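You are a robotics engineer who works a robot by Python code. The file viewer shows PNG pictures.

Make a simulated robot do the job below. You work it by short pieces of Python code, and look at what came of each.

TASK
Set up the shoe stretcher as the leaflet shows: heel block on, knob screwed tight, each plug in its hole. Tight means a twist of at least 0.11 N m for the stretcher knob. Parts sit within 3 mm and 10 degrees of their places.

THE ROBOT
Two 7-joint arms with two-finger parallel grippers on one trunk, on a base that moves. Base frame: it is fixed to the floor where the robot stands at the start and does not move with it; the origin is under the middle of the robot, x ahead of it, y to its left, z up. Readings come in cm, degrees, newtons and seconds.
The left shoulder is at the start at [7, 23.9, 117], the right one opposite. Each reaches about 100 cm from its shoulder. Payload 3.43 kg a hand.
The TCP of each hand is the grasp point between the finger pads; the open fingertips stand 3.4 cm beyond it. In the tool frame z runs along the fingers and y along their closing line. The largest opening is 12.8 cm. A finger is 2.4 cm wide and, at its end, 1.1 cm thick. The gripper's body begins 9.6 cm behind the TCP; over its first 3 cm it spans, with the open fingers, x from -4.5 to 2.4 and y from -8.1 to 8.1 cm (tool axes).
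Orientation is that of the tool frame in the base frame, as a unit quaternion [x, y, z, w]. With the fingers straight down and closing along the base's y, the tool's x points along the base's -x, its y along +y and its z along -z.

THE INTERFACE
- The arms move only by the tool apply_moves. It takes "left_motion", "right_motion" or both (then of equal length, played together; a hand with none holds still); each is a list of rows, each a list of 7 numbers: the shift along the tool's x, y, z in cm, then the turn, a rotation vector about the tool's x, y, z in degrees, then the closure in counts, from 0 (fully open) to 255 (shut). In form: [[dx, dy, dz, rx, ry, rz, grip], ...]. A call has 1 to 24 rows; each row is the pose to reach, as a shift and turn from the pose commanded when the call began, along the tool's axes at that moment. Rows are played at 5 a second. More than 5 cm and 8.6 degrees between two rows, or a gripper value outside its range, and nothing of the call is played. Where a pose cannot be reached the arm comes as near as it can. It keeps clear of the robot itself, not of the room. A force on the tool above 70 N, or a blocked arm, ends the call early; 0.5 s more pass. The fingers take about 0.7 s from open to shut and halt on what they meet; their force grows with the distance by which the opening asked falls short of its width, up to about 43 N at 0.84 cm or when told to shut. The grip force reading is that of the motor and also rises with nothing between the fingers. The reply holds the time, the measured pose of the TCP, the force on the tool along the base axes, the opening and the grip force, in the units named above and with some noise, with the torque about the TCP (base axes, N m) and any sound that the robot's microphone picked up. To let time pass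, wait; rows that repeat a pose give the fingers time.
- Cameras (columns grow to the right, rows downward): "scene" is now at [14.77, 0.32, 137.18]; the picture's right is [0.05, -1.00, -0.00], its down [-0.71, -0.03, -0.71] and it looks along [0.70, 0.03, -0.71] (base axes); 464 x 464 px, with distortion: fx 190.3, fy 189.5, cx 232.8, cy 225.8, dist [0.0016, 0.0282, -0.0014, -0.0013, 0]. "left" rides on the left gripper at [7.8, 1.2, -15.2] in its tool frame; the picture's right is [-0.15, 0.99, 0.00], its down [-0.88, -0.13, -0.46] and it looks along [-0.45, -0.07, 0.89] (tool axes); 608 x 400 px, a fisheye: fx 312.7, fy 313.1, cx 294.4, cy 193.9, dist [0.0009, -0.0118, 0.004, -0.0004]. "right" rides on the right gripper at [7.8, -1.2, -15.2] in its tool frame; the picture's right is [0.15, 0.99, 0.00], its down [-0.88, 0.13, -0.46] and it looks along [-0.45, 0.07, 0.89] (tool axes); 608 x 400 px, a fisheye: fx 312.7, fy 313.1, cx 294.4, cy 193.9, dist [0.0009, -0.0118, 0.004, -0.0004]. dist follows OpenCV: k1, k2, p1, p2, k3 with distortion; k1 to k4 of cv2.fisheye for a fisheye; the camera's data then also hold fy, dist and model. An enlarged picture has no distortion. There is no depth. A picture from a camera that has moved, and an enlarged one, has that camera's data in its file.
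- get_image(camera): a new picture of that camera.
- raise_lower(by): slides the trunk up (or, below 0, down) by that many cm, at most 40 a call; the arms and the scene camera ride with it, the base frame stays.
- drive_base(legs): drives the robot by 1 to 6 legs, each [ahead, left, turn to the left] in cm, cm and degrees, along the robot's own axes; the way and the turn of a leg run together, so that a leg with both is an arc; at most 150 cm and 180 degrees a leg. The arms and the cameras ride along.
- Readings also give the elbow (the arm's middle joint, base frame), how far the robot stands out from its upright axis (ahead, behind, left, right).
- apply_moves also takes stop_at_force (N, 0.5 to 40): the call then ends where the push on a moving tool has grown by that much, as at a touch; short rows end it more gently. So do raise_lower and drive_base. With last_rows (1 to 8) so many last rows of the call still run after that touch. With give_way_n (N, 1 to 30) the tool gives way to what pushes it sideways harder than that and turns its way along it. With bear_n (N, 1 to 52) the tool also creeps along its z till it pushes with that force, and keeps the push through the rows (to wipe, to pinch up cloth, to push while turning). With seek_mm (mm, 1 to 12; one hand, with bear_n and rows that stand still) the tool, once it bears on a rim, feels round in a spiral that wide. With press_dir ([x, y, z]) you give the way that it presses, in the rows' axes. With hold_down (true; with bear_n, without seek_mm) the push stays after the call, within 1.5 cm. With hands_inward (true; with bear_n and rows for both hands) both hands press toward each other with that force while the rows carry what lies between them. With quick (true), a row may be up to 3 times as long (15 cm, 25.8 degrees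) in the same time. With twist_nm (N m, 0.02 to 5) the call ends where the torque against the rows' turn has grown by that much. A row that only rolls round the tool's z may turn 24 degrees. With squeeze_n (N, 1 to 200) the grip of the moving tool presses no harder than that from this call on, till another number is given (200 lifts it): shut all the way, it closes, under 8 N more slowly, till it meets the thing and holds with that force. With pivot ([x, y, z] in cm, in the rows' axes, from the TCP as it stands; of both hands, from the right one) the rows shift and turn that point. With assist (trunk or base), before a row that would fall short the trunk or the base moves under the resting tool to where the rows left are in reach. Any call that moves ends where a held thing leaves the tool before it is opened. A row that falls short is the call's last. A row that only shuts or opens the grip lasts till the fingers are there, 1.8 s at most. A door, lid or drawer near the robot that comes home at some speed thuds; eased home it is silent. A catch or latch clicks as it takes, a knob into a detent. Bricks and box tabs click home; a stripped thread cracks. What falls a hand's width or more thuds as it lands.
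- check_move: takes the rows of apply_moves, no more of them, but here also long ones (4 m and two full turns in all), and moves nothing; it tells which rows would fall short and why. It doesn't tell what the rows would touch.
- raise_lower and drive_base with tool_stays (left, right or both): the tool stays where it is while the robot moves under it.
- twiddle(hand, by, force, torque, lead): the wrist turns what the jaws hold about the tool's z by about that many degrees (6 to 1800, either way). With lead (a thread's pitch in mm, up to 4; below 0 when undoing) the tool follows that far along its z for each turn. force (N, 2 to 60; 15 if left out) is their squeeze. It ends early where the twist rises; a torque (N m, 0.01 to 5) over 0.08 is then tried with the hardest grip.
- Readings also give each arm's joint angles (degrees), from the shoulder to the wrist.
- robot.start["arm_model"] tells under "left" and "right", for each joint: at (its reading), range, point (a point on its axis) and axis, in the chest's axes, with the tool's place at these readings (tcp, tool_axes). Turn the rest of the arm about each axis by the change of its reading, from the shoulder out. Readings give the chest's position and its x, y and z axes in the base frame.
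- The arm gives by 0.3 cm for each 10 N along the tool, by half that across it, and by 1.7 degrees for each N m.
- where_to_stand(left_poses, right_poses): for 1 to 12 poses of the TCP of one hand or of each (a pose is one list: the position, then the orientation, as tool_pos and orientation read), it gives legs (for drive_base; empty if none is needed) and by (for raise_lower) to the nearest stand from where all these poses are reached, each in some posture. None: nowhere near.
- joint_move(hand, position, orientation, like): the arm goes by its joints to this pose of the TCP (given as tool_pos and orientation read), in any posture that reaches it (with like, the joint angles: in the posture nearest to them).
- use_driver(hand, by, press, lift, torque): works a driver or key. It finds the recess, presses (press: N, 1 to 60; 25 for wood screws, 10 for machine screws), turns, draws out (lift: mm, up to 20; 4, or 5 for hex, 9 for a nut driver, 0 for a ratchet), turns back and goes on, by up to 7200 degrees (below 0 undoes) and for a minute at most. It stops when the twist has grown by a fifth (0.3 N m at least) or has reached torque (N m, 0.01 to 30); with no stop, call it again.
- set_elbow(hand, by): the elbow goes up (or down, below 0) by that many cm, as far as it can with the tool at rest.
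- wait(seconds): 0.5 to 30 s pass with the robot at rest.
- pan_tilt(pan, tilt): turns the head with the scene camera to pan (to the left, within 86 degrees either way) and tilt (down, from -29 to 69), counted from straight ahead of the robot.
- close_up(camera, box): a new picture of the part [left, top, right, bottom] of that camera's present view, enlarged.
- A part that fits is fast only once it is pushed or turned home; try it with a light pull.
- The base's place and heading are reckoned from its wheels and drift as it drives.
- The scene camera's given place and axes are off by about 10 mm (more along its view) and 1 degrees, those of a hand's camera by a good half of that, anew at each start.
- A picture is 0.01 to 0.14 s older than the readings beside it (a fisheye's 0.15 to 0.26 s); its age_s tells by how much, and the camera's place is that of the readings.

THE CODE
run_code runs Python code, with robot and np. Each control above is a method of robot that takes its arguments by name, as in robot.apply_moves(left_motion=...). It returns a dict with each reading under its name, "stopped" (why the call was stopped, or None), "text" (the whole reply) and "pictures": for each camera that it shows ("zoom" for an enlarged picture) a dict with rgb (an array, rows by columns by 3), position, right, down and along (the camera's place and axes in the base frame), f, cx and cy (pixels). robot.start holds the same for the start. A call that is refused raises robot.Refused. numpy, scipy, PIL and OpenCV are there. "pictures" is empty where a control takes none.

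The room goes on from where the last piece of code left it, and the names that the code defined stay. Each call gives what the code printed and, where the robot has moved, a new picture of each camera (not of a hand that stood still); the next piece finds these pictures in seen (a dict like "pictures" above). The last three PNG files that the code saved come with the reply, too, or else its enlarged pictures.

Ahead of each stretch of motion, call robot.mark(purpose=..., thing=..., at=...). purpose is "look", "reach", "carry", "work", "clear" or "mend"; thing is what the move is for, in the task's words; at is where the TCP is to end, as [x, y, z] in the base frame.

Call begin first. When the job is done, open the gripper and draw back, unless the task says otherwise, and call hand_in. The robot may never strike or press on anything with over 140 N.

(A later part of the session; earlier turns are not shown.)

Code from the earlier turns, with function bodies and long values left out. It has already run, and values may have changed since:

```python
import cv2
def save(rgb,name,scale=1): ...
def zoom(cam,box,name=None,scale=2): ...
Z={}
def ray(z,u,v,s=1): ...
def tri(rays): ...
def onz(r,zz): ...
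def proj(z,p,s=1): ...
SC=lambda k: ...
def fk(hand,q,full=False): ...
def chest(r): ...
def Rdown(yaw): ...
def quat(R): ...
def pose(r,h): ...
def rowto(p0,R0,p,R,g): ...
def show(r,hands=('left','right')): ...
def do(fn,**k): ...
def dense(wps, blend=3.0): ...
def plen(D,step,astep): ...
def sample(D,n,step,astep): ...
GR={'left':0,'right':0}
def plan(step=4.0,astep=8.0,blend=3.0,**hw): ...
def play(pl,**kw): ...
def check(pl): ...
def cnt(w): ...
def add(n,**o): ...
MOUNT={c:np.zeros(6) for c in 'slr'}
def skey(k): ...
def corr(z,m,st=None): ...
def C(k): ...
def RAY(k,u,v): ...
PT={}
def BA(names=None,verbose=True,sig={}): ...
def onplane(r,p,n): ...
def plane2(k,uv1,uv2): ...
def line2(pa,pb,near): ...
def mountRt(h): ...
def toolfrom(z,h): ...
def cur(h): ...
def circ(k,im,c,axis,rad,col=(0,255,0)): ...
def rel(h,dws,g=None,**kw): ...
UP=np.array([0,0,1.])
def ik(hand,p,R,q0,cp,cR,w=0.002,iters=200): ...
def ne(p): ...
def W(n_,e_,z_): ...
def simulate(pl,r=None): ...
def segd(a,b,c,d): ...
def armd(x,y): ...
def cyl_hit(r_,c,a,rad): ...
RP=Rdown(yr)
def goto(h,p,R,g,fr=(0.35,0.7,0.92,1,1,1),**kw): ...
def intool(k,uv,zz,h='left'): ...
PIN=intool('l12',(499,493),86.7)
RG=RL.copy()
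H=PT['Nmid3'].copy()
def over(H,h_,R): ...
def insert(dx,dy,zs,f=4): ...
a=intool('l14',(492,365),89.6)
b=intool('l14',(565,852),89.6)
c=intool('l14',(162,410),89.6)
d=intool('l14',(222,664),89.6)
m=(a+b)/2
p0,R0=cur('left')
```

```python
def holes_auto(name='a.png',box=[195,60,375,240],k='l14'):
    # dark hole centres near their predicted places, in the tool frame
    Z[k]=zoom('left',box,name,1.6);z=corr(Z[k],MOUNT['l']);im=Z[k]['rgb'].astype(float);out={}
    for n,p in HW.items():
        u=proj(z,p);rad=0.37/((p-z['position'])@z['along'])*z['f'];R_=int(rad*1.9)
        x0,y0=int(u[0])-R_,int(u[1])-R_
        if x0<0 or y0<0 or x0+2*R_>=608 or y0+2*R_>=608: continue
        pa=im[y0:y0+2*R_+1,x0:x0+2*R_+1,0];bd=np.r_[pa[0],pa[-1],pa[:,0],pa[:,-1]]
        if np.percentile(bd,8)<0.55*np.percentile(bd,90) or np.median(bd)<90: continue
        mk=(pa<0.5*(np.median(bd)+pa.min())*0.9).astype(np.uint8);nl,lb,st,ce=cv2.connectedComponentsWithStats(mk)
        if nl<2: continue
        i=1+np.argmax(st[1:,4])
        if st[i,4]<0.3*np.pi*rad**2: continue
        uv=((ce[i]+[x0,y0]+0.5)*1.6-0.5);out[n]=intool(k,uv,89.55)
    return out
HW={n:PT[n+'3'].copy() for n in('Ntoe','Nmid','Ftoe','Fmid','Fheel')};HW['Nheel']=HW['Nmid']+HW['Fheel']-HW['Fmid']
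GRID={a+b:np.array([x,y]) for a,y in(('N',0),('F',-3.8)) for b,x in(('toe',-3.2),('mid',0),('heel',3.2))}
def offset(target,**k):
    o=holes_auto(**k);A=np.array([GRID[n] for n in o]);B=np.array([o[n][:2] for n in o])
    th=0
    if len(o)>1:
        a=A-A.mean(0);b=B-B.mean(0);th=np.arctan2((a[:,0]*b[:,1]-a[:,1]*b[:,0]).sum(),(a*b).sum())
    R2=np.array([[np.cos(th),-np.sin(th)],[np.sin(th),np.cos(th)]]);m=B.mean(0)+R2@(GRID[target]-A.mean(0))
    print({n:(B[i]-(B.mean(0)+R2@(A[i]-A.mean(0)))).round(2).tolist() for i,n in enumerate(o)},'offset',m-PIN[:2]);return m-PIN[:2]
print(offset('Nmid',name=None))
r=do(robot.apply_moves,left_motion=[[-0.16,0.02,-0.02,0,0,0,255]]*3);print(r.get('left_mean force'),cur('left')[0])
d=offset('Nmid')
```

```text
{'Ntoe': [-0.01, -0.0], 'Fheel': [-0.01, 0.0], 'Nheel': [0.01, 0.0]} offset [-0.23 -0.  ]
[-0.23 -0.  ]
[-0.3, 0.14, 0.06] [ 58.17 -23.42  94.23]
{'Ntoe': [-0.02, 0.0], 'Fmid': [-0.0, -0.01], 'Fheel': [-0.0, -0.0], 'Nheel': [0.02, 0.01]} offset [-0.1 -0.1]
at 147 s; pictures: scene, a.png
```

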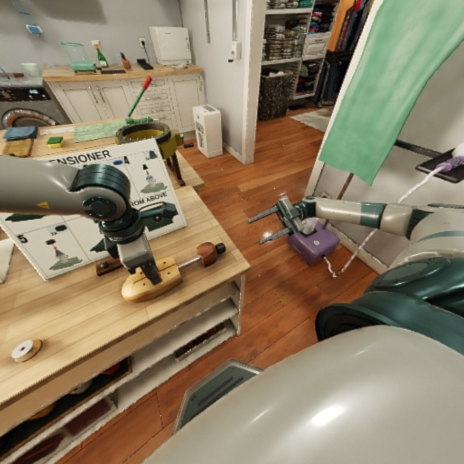

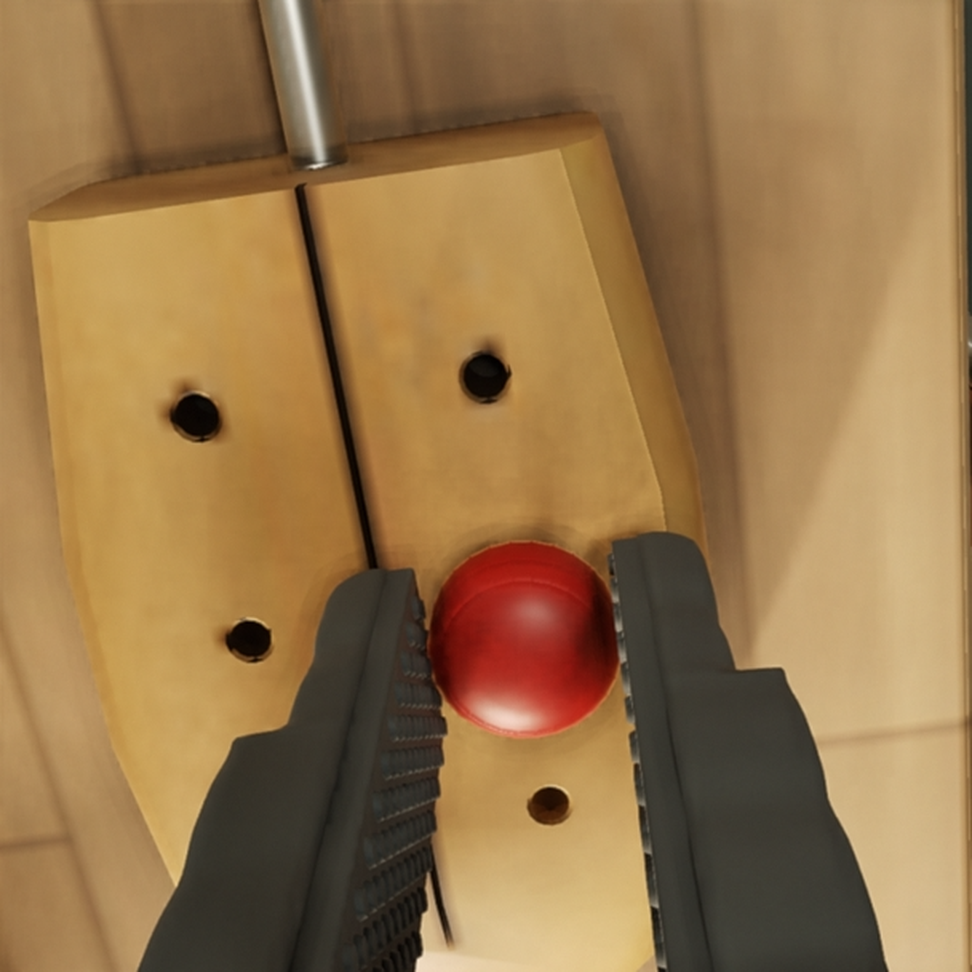

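```python
robot.mark(purpose='work',thing='red plug',at=over(H,0,RG).tolist())
r=insert(-0.05,-0.07,[0,0.12,0.25,0.4,0.55,0.7,0.82,0.94,1.05,1.15],f=5)
d=offset('Nmid')
Z['s31']=zoom('scene',[135,255,175,295],'b.png')
```

```text
t 149.1 stopped: None
left p [ 58.32 -23.33  93.09] x [0.372, -0.928, -0.003] z [-0.007, 0.0, -1.0] F [-0.1, -1.4, 2.1] T [-0.11, -0.04, -0.04] w 2.41 gf 12.2 q [106.2, 16.5, -108.0, 122.7, -83.5, 70.6, 12.8] elb [49.78, 7.62, 127.53]
F [-0.3, -2.0, 3.4] p [ 58.34 -23.25  93.13] base above top -0.19973511211850337
{'Ntoe': [-0.01, -0.0], 'Fmid': [0.0, -0.01], 'Fheel': [-0.01, 0.0], 'Nheel': [0.02, 0.01]} offset [ 0.02 -0.01]
at 150 s; pictures: scene, left, a.png, b.png
```

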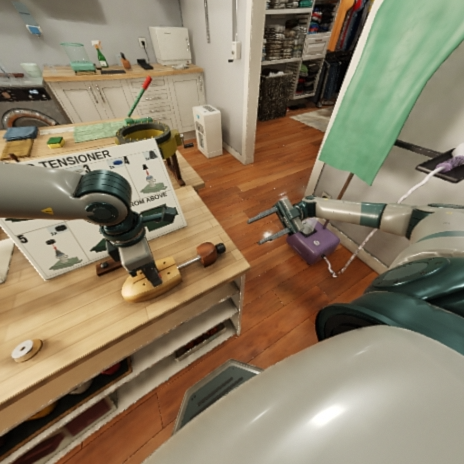

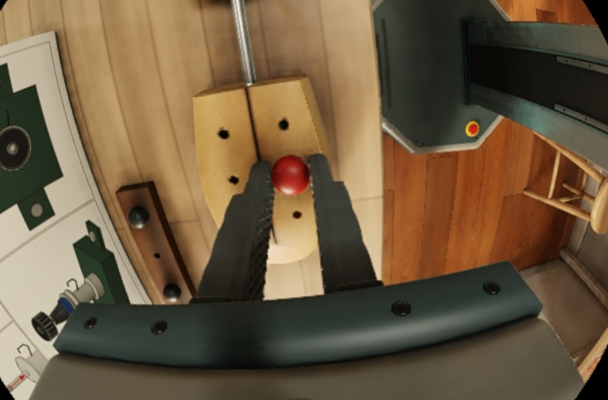

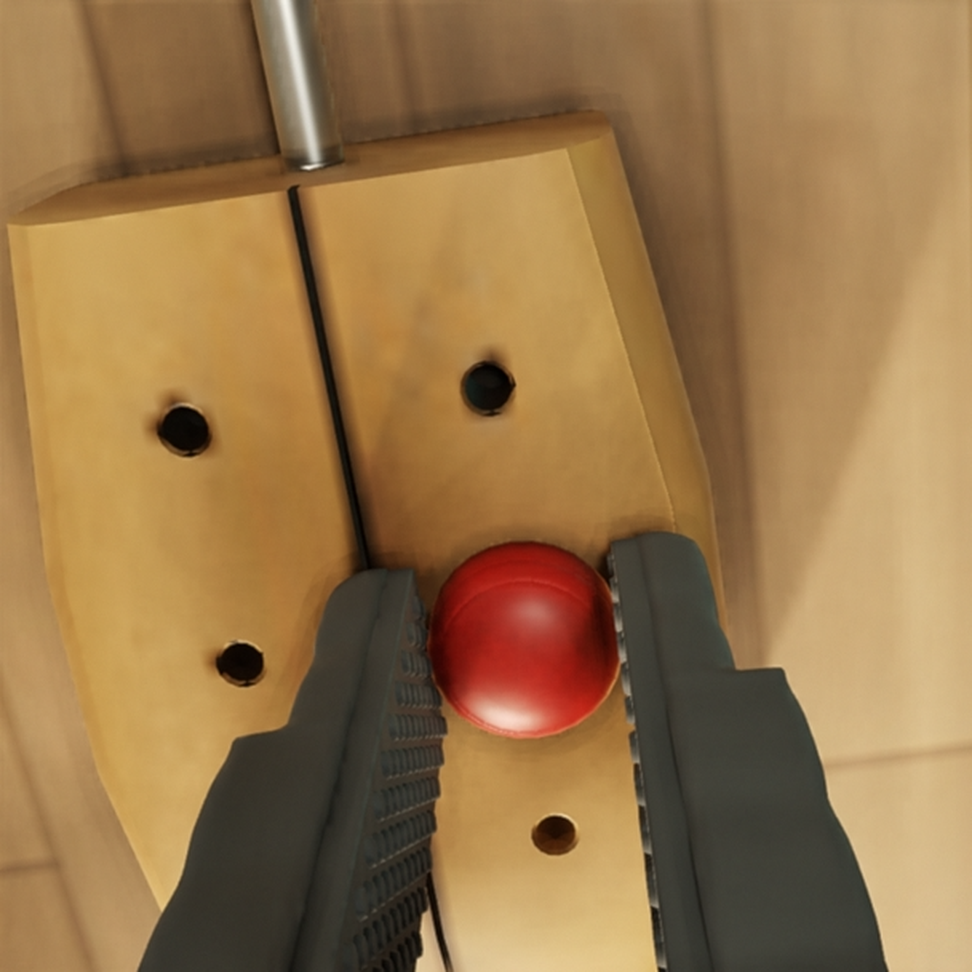

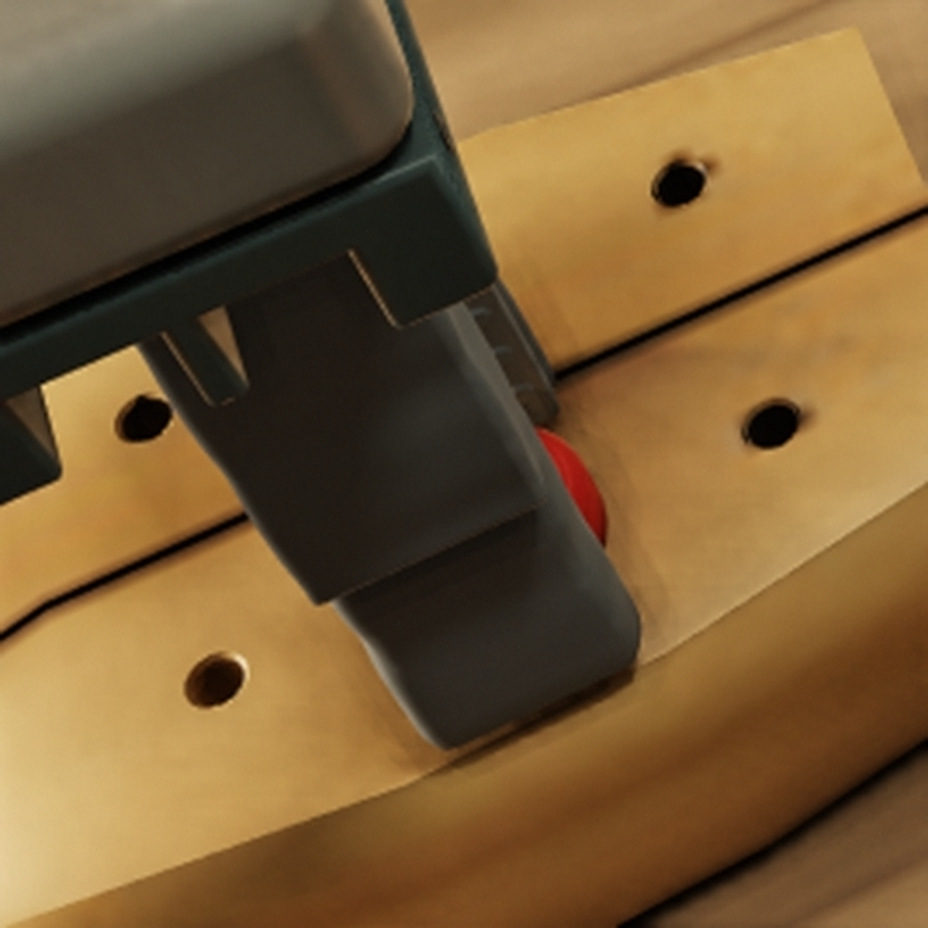

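```python
r=do(robot.apply_moves,left_motion=[[-0.03,-0.02,0,0,0,0,255]]*5,bear_n=9);show(r,['left']);print(r['text'][-400:]);print(r.get('left_mean force'));p,R=cur('left');print(p,(p+R@PIN)[2]-0.5-89.6)
Z['l16']=zoom('left',[250,135,330,215],'a.png',1.2)
```

```text
t 150.8 stopped: None
left p [ 58.3  -23.32  93.08] x [0.371, -0.929, 0.001] z [-0.001, -0.002, -1.0] F [0.4, -2.2, 9.4] T [-0.01, 0.02, -0.03] w 2.41 gf 12.2 q [106.2, 16.6, -108.0, 122.8, -83.7, 70.6, 12.9] elb [49.77, 7.65, 127.78]
1, 76.8, 38.2]
right_elbow: [55.34, -93.76, 101.68]
left joints allow a turn about the tool's z of: [180.0, -160.0]
trunk travel left (down, up): [-65.0, 29.0]
robot x, y, heading: [18.18, -40.63, 22.0]
stands out: [54.9, 29.9, 40.5, 70.8]
chest position: [18.18, -40.68, 116.93]
chest axes: [[0.9297, 0.3682, -0.0029], [-0.3682, 0.9297, 0.0021], [0.0035, -0.0009, 1.0]]
head pan, tilt: [-29.9, 46.9]
[1.2, -1.63, 8.48]
[ 58.31 -23.21  93.18] -0.1570201363294501
at 151 s; pictures: scene, a.png
```

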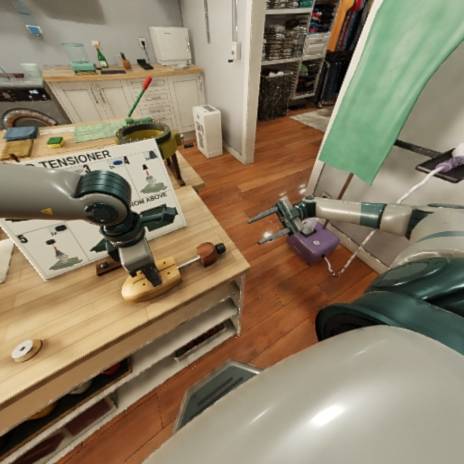

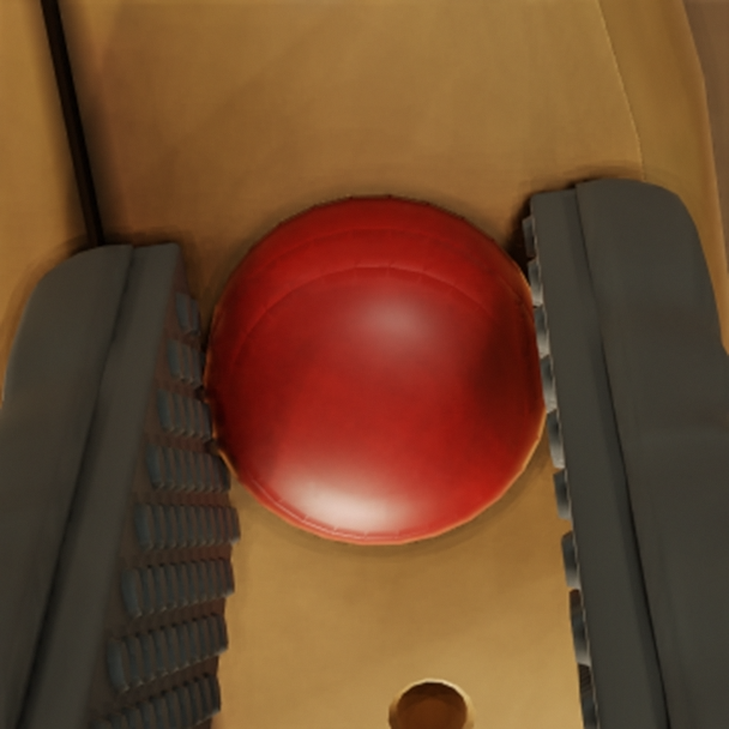

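```python
r=do(robot.apply_moves,left_motion=[[0,0,z_,0,0,0,255] for z_ in(-0.15,-0.28,-0.38,-0.38,-0.38,-0.38)]);show(r,['left']);print(r.get('left_mean force'));p,R=cur('left');print(p,(p+R@PIN)[2]-0.5-89.6)
d=offset('Nmid')
Z['s31']=zoom('scene',[135,255,175,295],'b.png')
```

```text
t 152.1 stopped: None
left p [ 58.34 -23.51  93.19] x [0.371, -0.929, 0.002] z [-0.002, -0.003, -1.0] F [0.6, -1.7, -0.6] T [-0.06, 0.01, 0.04] w 2.41 gf 12.2 q [106.2, 16.7, -107.9, 122.9, -83.6, 70.6, 12.9] elb [49.77, 7.65, 127.78]
[1.32, -1.75, -0.43]
[ 58.28 -23.17  93.2 ] -0.1353851227670333
{'Ntoe': [-0.02, 0.0], 'Fmid': [-0.0, -0.01], 'Fheel': [-0.0, -0.0], 'Nheel': [0.03, 0.01]} offset [-0.   -0.02]
at 152 s; pictures: scene, a.png, b.png
```

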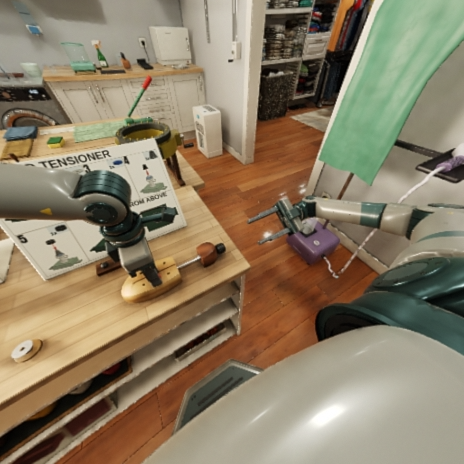

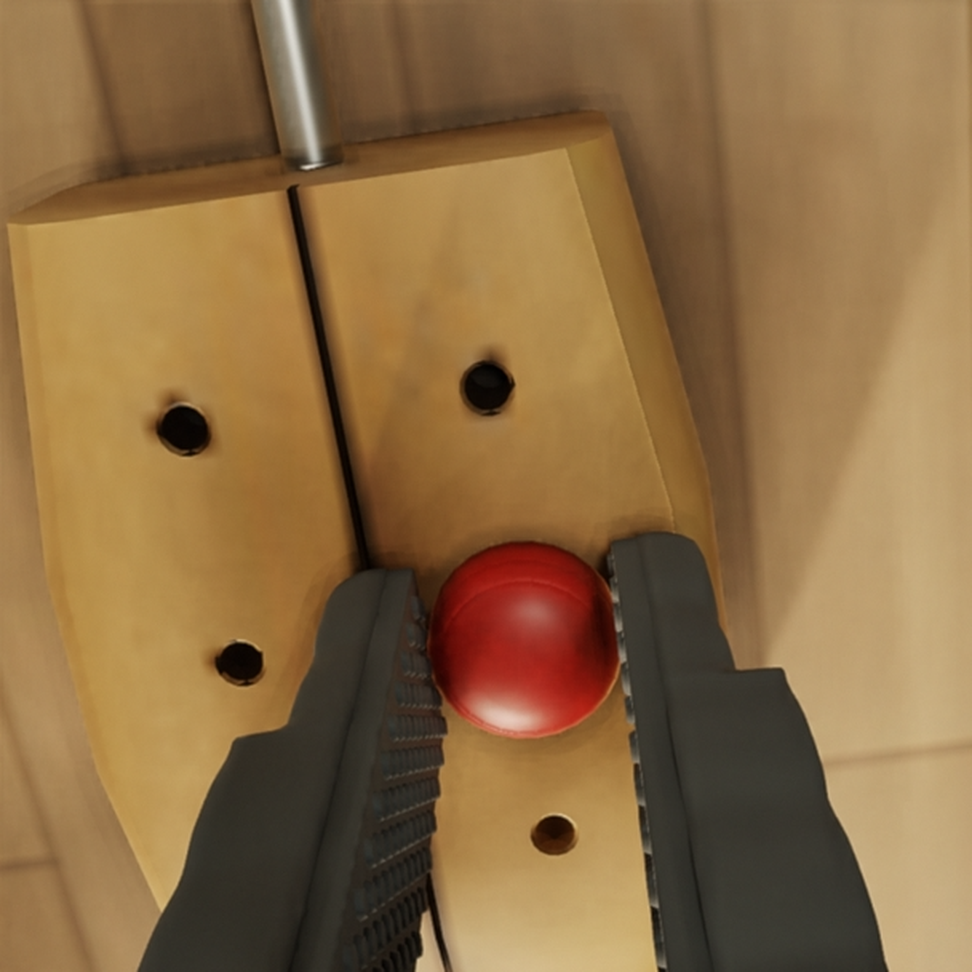

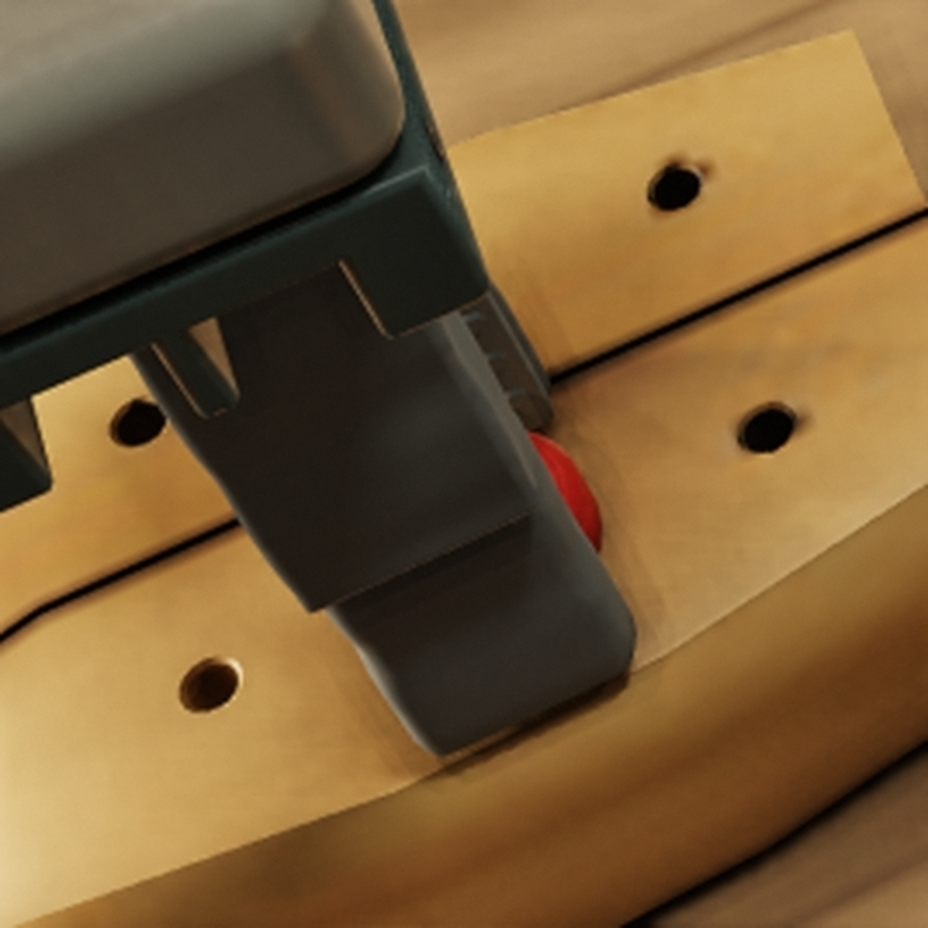

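```python
r=do(robot.apply_moves,left_motion=[[0.03,0,z_,0,0,0,255] for z_ in(-0.1,-0.2,-0.2,-0.2,-0.2)]);show(r,['left']);print(r.get('left_mean force'));p,R=cur('left');print(p,(p+R@PIN)[2]-0.5-89.6)
d=offset('Nmid')
Z['s31']=zoom('scene',[135,255,175,295],'b.png')
```

```text
t 153.2 stopped: None
left p [ 58.41 -23.35  93.45] x [0.371, -0.929, 0.001] z [-0.004, -0.002, -1.0] F [-0.7, -0.5, 1.0] T [-0.01, 0.0, -0.05] w 2.41 gf 12.4 q [106.3, 16.5, -107.8, 122.8, -83.4, 70.8, 12.8] elb [49.79, 7.68, 127.71]
[0.16, -0.21, 0.02]
[ 58.3  -23.24  93.26] -0.06848437266148721
{'Ntoe': [-0.01, -0.01], 'Fmid': [-0.0, -0.01], 'Fheel': [-0.01, 0.01], 'Nheel': [0.02, 0.01]} offset [ 0. -0.]
at 153 s; pictures: scene, a.png, b.png
```

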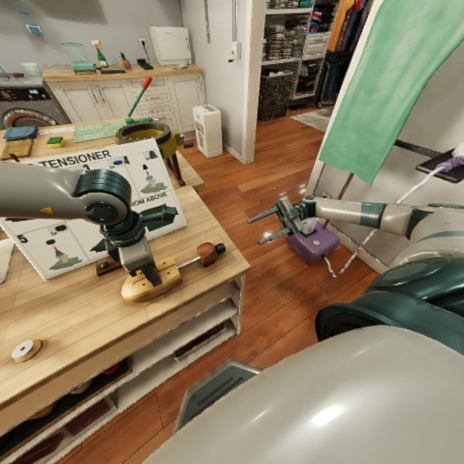

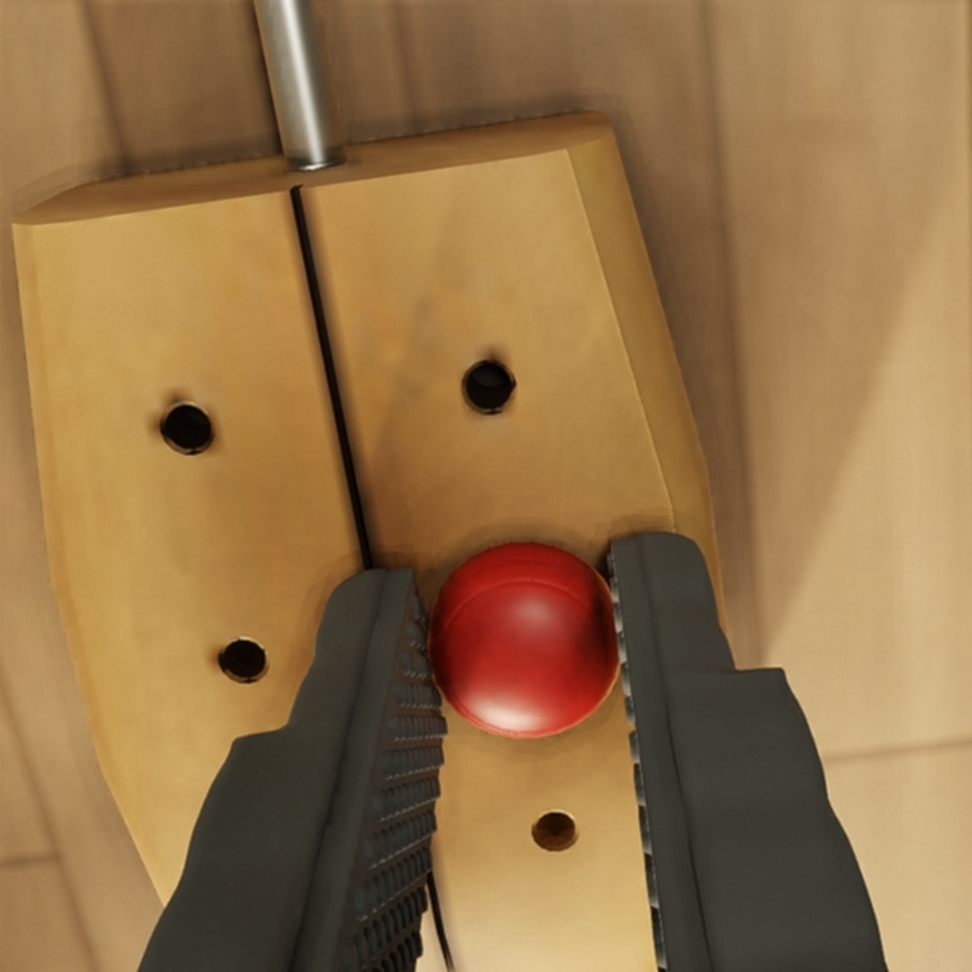

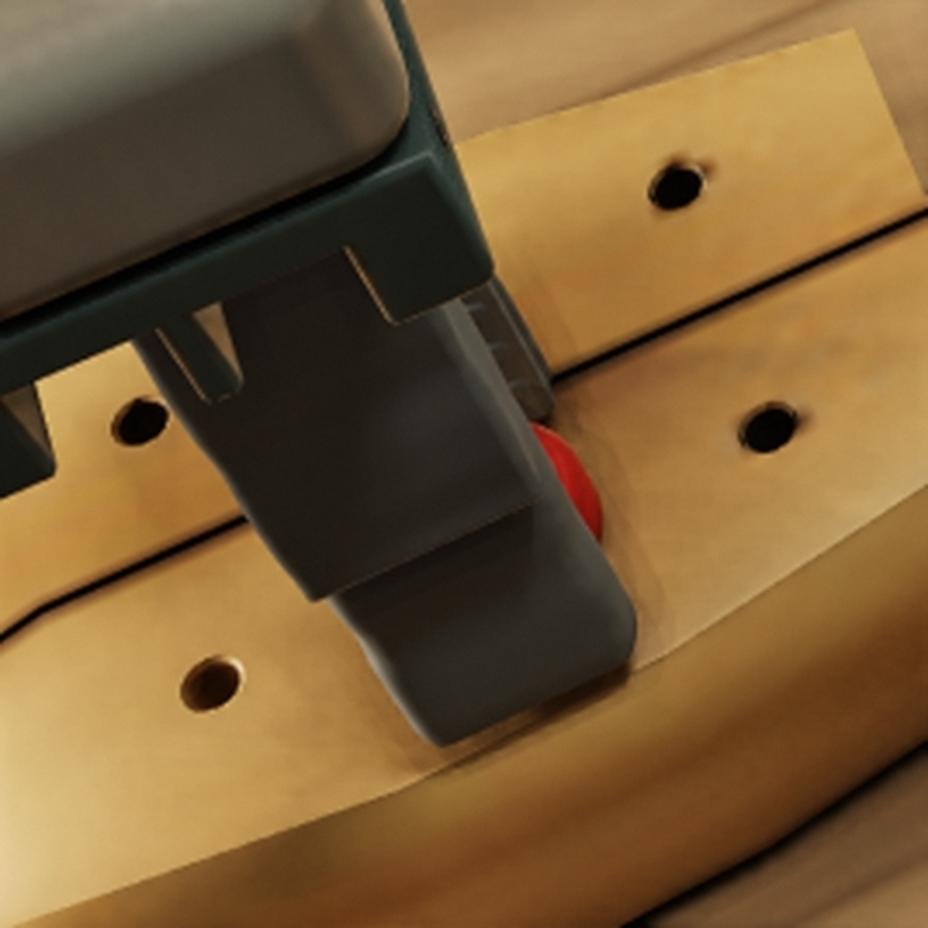

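```python
r=do(robot.apply_moves,left_motion=[[0,0,0.15,0,0,0,255]]*8,bear_n=22,squeeze_n=30);show(r,['left']);print([l for l in r['text'].split('\n') if not l.startswith(('left','right','chest'))]);print(r.get('left_mean force'));p,R=cur('left');print(p,(p+R@PIN)[2]-0.5-89.6)
d=offset('Nmid')
Z['s31']=zoom('scene',[135,255,175,295],'b.png')
```

```text
t 155.0 stopped: None
left p [ 58.37 -23.22  93.15] x [0.371, -0.929, 0.001] z [-0.004, -0.002, -1.0] F [-2.7, 1.8, 22.0] T [0.04, 0.07, -0.02] w 2.33 gf 27.5 q [106.0, 16.5, -107.8, 122.6, -83.6, 70.9, 12.7] elb [49.91, 7.87, 127.52]
['time: 155.0', 'trunk travel left (down, up): [-65.0, 29.0]', 'robot x, y, heading: [18.18, -40.63, 22.0]', 'stands out: [54.8, 29.9, 40.5, 70.7]', 'head pan, tilt: [-29.9, 46.9]']
[-1.87, 1.09, 21.91]
[ 58.24 -23.31  93.14] -0.1922970663312782
{'Ntoe': [-0.01, -0.0], 'Fmid': [-0.0, -0.01], 'Fheel': [-0.01, 0.0], 'Nheel': [0.02, 0.01]} offset [-0.02 -0.04]
at 155 s; pictures: scene, a.png, b.png
```

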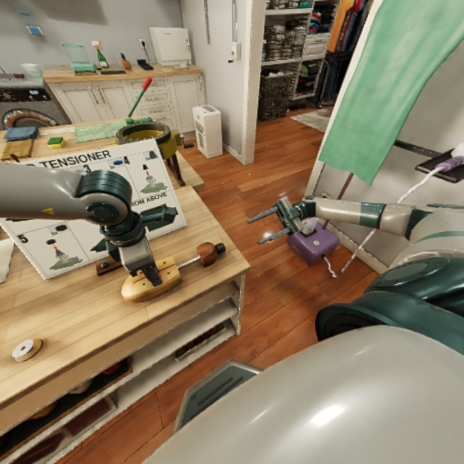

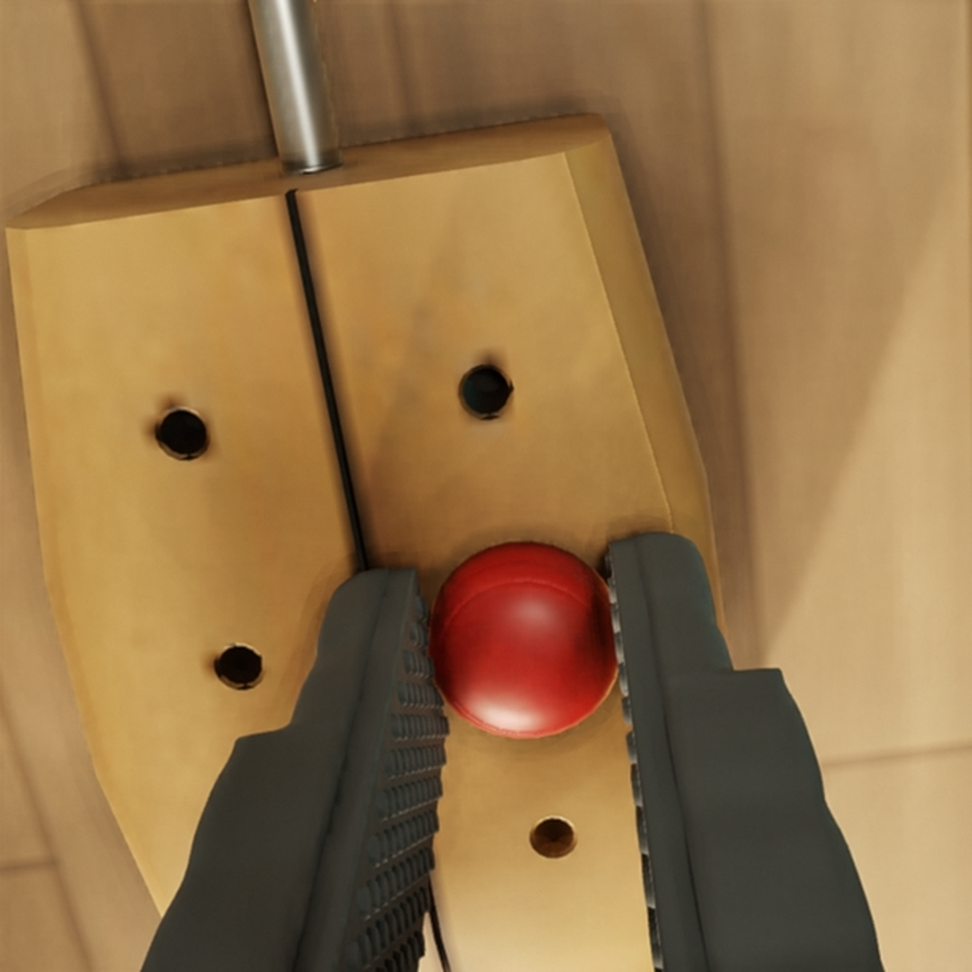

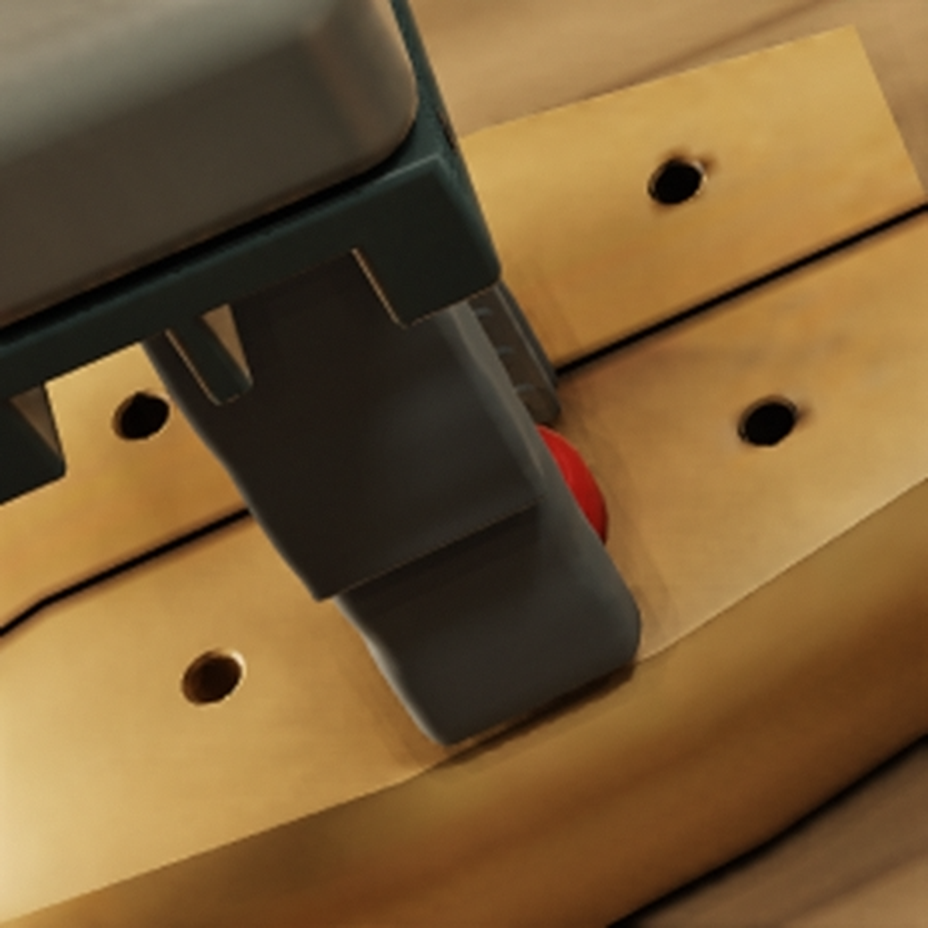

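```python
r=do(robot.apply_moves,left_motion=[[0,0,z_,0,0,0,255] for z_ in(-0.4,-0.7,-0.9,-1.0,-1.0,-1.0,-1.0)]);show(r,['left']);print(r.get('left_mean force'));p,R=cur('left');print(p,(p+R@PIN)[2]-0.5-89.6)
d=offset('Nmid')
Z['s31']=zoom('scene',[135,255,175,295],'b.png')
```

```text
t 156.5 stopped: None
left p [ 58.23 -23.38  93.38] x [0.371, -0.929, -0.004] z [-0.006, 0.002, -1.0] F [0.2, 0.1, 0.3] T [0.0, 0.01, -0.01] w 2.33 gf 27.8 q [106.2, 16.5, -107.6, 122.7, -83.3, 71.1, 12.9] elb [49.97, 7.88, 127.6]
[-0.23, 0.43, -0.23]
[ 58.33 -23.33  93.35] 0.02191176155410801
{'Ntoe': [-0.03, 0.0], 'Fmid': [-0.0, -0.01], 'Fheel': [-0.0, -0.0], 'Nheel': [0.03, 0.02]} offset [-0.07 -0.03]
at 157 s; pictures: scene, a.png, b.png
```

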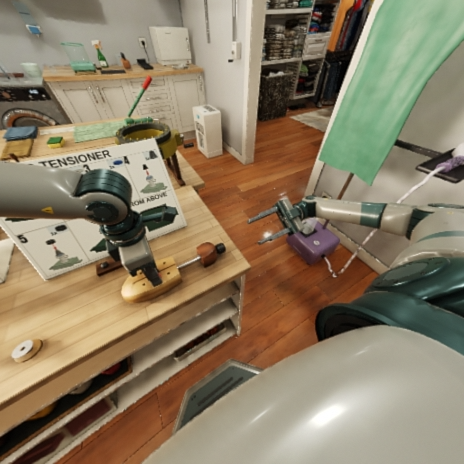

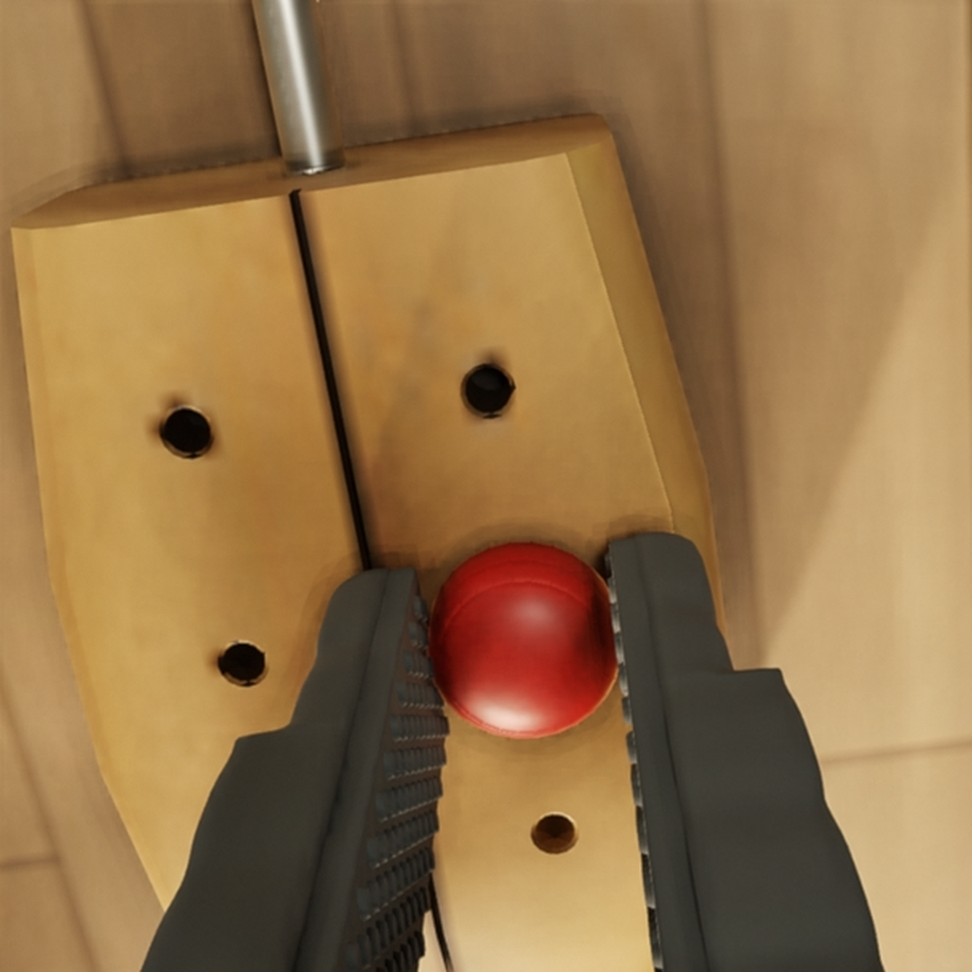

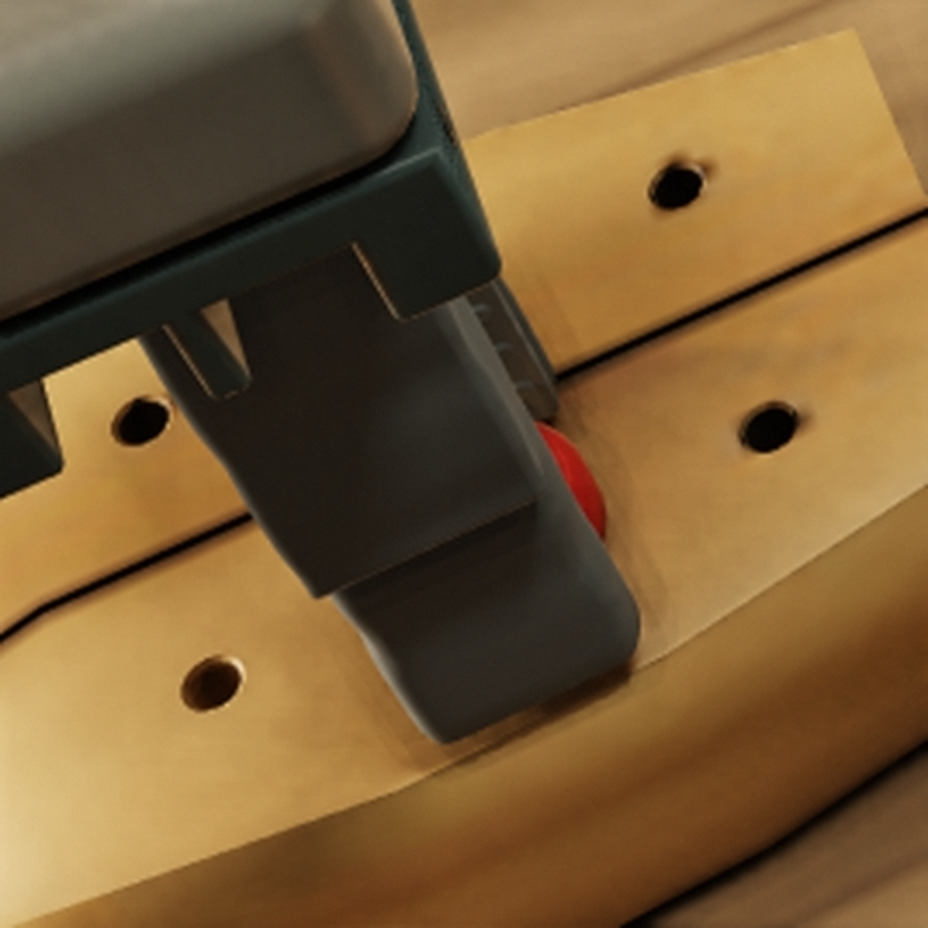

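```python
r=do(robot.apply_moves,left_motion=[[-0.03,0,z_,0,0,0,255] for z_ in(0.15,0.28,0.3)]);print(r['left_ft_force'],cur('left')[0])
pL,RL=cur('left')
robot.mark(purpose='clear',thing='red plug',at=(pL+3*UP).tolist())
r=do(robot.apply_moves,left_motion=[[0,0,0,0,0,0,cnt(3.6)]]);GR['left']=cnt(3.6)
B1=PT['blkR2'].copy()
robot.mark(purpose='reach',thing='black plug',at=[B1[0],B1[1],89.85])
hov=np.array([B1[0],B1[1],91.6])
pl=plan(left=[(pL+2.8*UP,RP,cnt(3.6)),(hov+[-1.2,-0.5,4.3],RP,cnt(3.3)),(hov,RP,cnt(3.2))],step=2.2,blend=1.5)
pl['left']+=[pl['left'][-1]]*2
for p,R,g in pl['left']: print(ne(p))
r=play(pl);show(r,['left']);print(ne(cur('left')[0]))
Z['l17']=zoom('left',[250,125,330,205],'a.png',1.6)
Z['s33']=zoom('scene',[135,255,175,295],'b.png')
```

```text
[0.6, 1.7, 2.9] [ 58.19 -23.15  93.13]
[46.01 42.48 94.15]
[46.8  42.29 95.81]
[48.72 41.82 95.92]
[50.66 41.35 95.92]
[52.59 40.88 95.91]
[54.52 40.4  95.91]
[56.45 39.93 95.91]
[58.34 39.49 95.63]
[59.34 39.35 93.98]
[59.8  39.34 92.46]
[60.06 39.33 91.6 ]
[60.06 39.33 91.6 ]
[60.06 39.33 91.6 ]
t 160.5 stopped: None
left p [ 70.14 -15.43  91.65] x [0.371, -0.929, 0.004] z [0.002, -0.004, -1.0] F [0.7, -0.2, 0.1] T [0.01, -0.02, 0.05] w 3.25 gf 0.1 q [101.7, 19.9, -108.2, 100.8, -81.6, 73.9, -11.8] elb [48.85, 10.05, 124.21]
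[60.07 39.53 91.79]
at 161 s; pictures: scene, left, a.png, b.png
```

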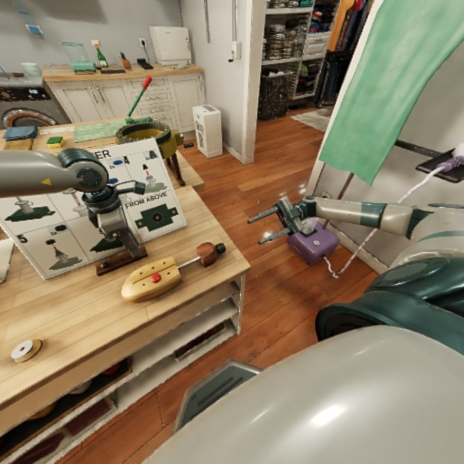

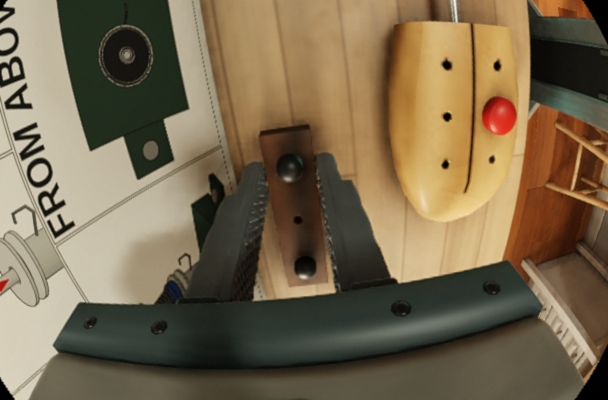

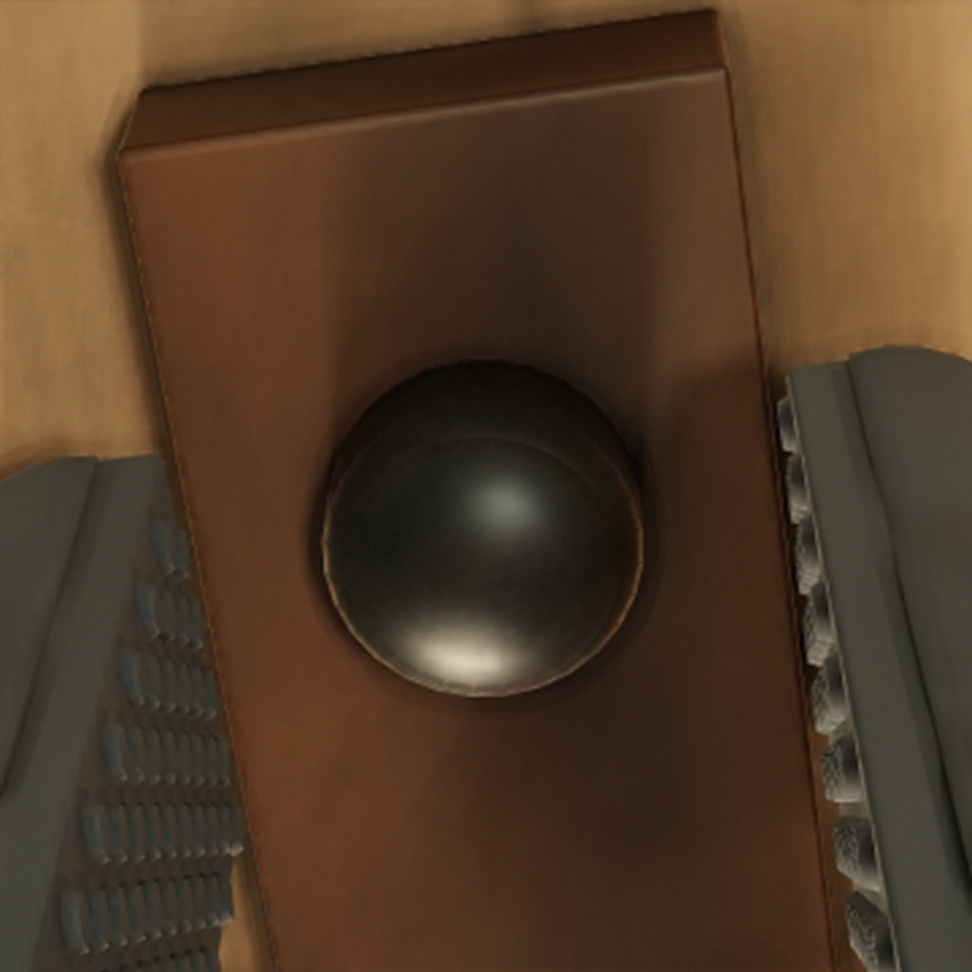

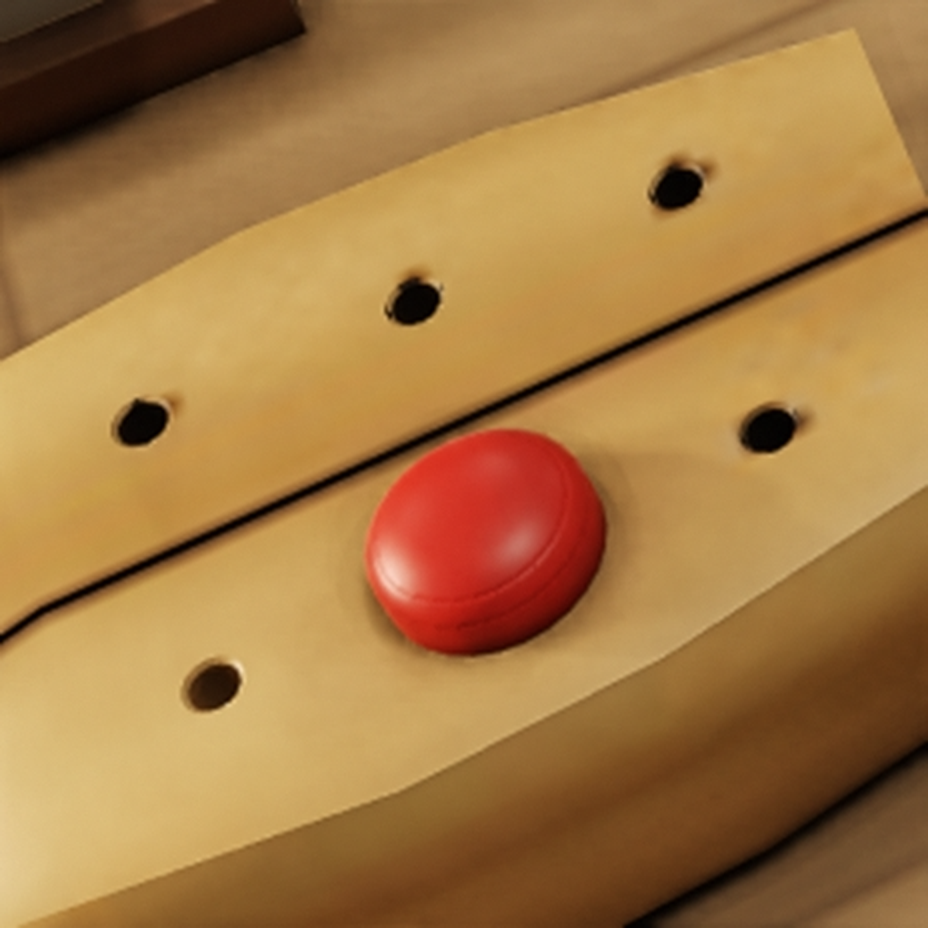

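```python
c=intool('l17',(483,528),86.72);print(c)
p0,R0=cur('left');dz=p0[2]-89.85
r=do(robot.apply_moves,left_motion=[[float(c[0]*f),float(c[1]*f),float(dz*f),0,0,0,cnt(3.0)] for f in(0.4,0.75,0.95,1,1,1)]);GR['left']=cnt(3.0)
show(r,['left']);print(cur('left')[0],r.get('left_mean force'))
Z['l18']=zoom('left',[250,135,330,215],'a.png',1.6)
```

```text
[-0.15 -0.17  5.07]
t 161.8 stopped: None
left p [ 70.34 -15.25  89.8 ] x [0.371, -0.929, -0.002] z [-0.002, 0.001, -1.0] F [-1.1, 1.2, 3.8] T [0.09, 0.0, 0.01] w 3.03 gf 0.1 q [100.4, 19.5, -109.8, 100.3, -83.0, 72.2, -11.9] elb [49.56, 9.89, 123.24]
[ 70.31 -14.98  89.7 ] [-1.49, 1.24, 3.18]
at 162 s; pictures: scene, left, a.png
```

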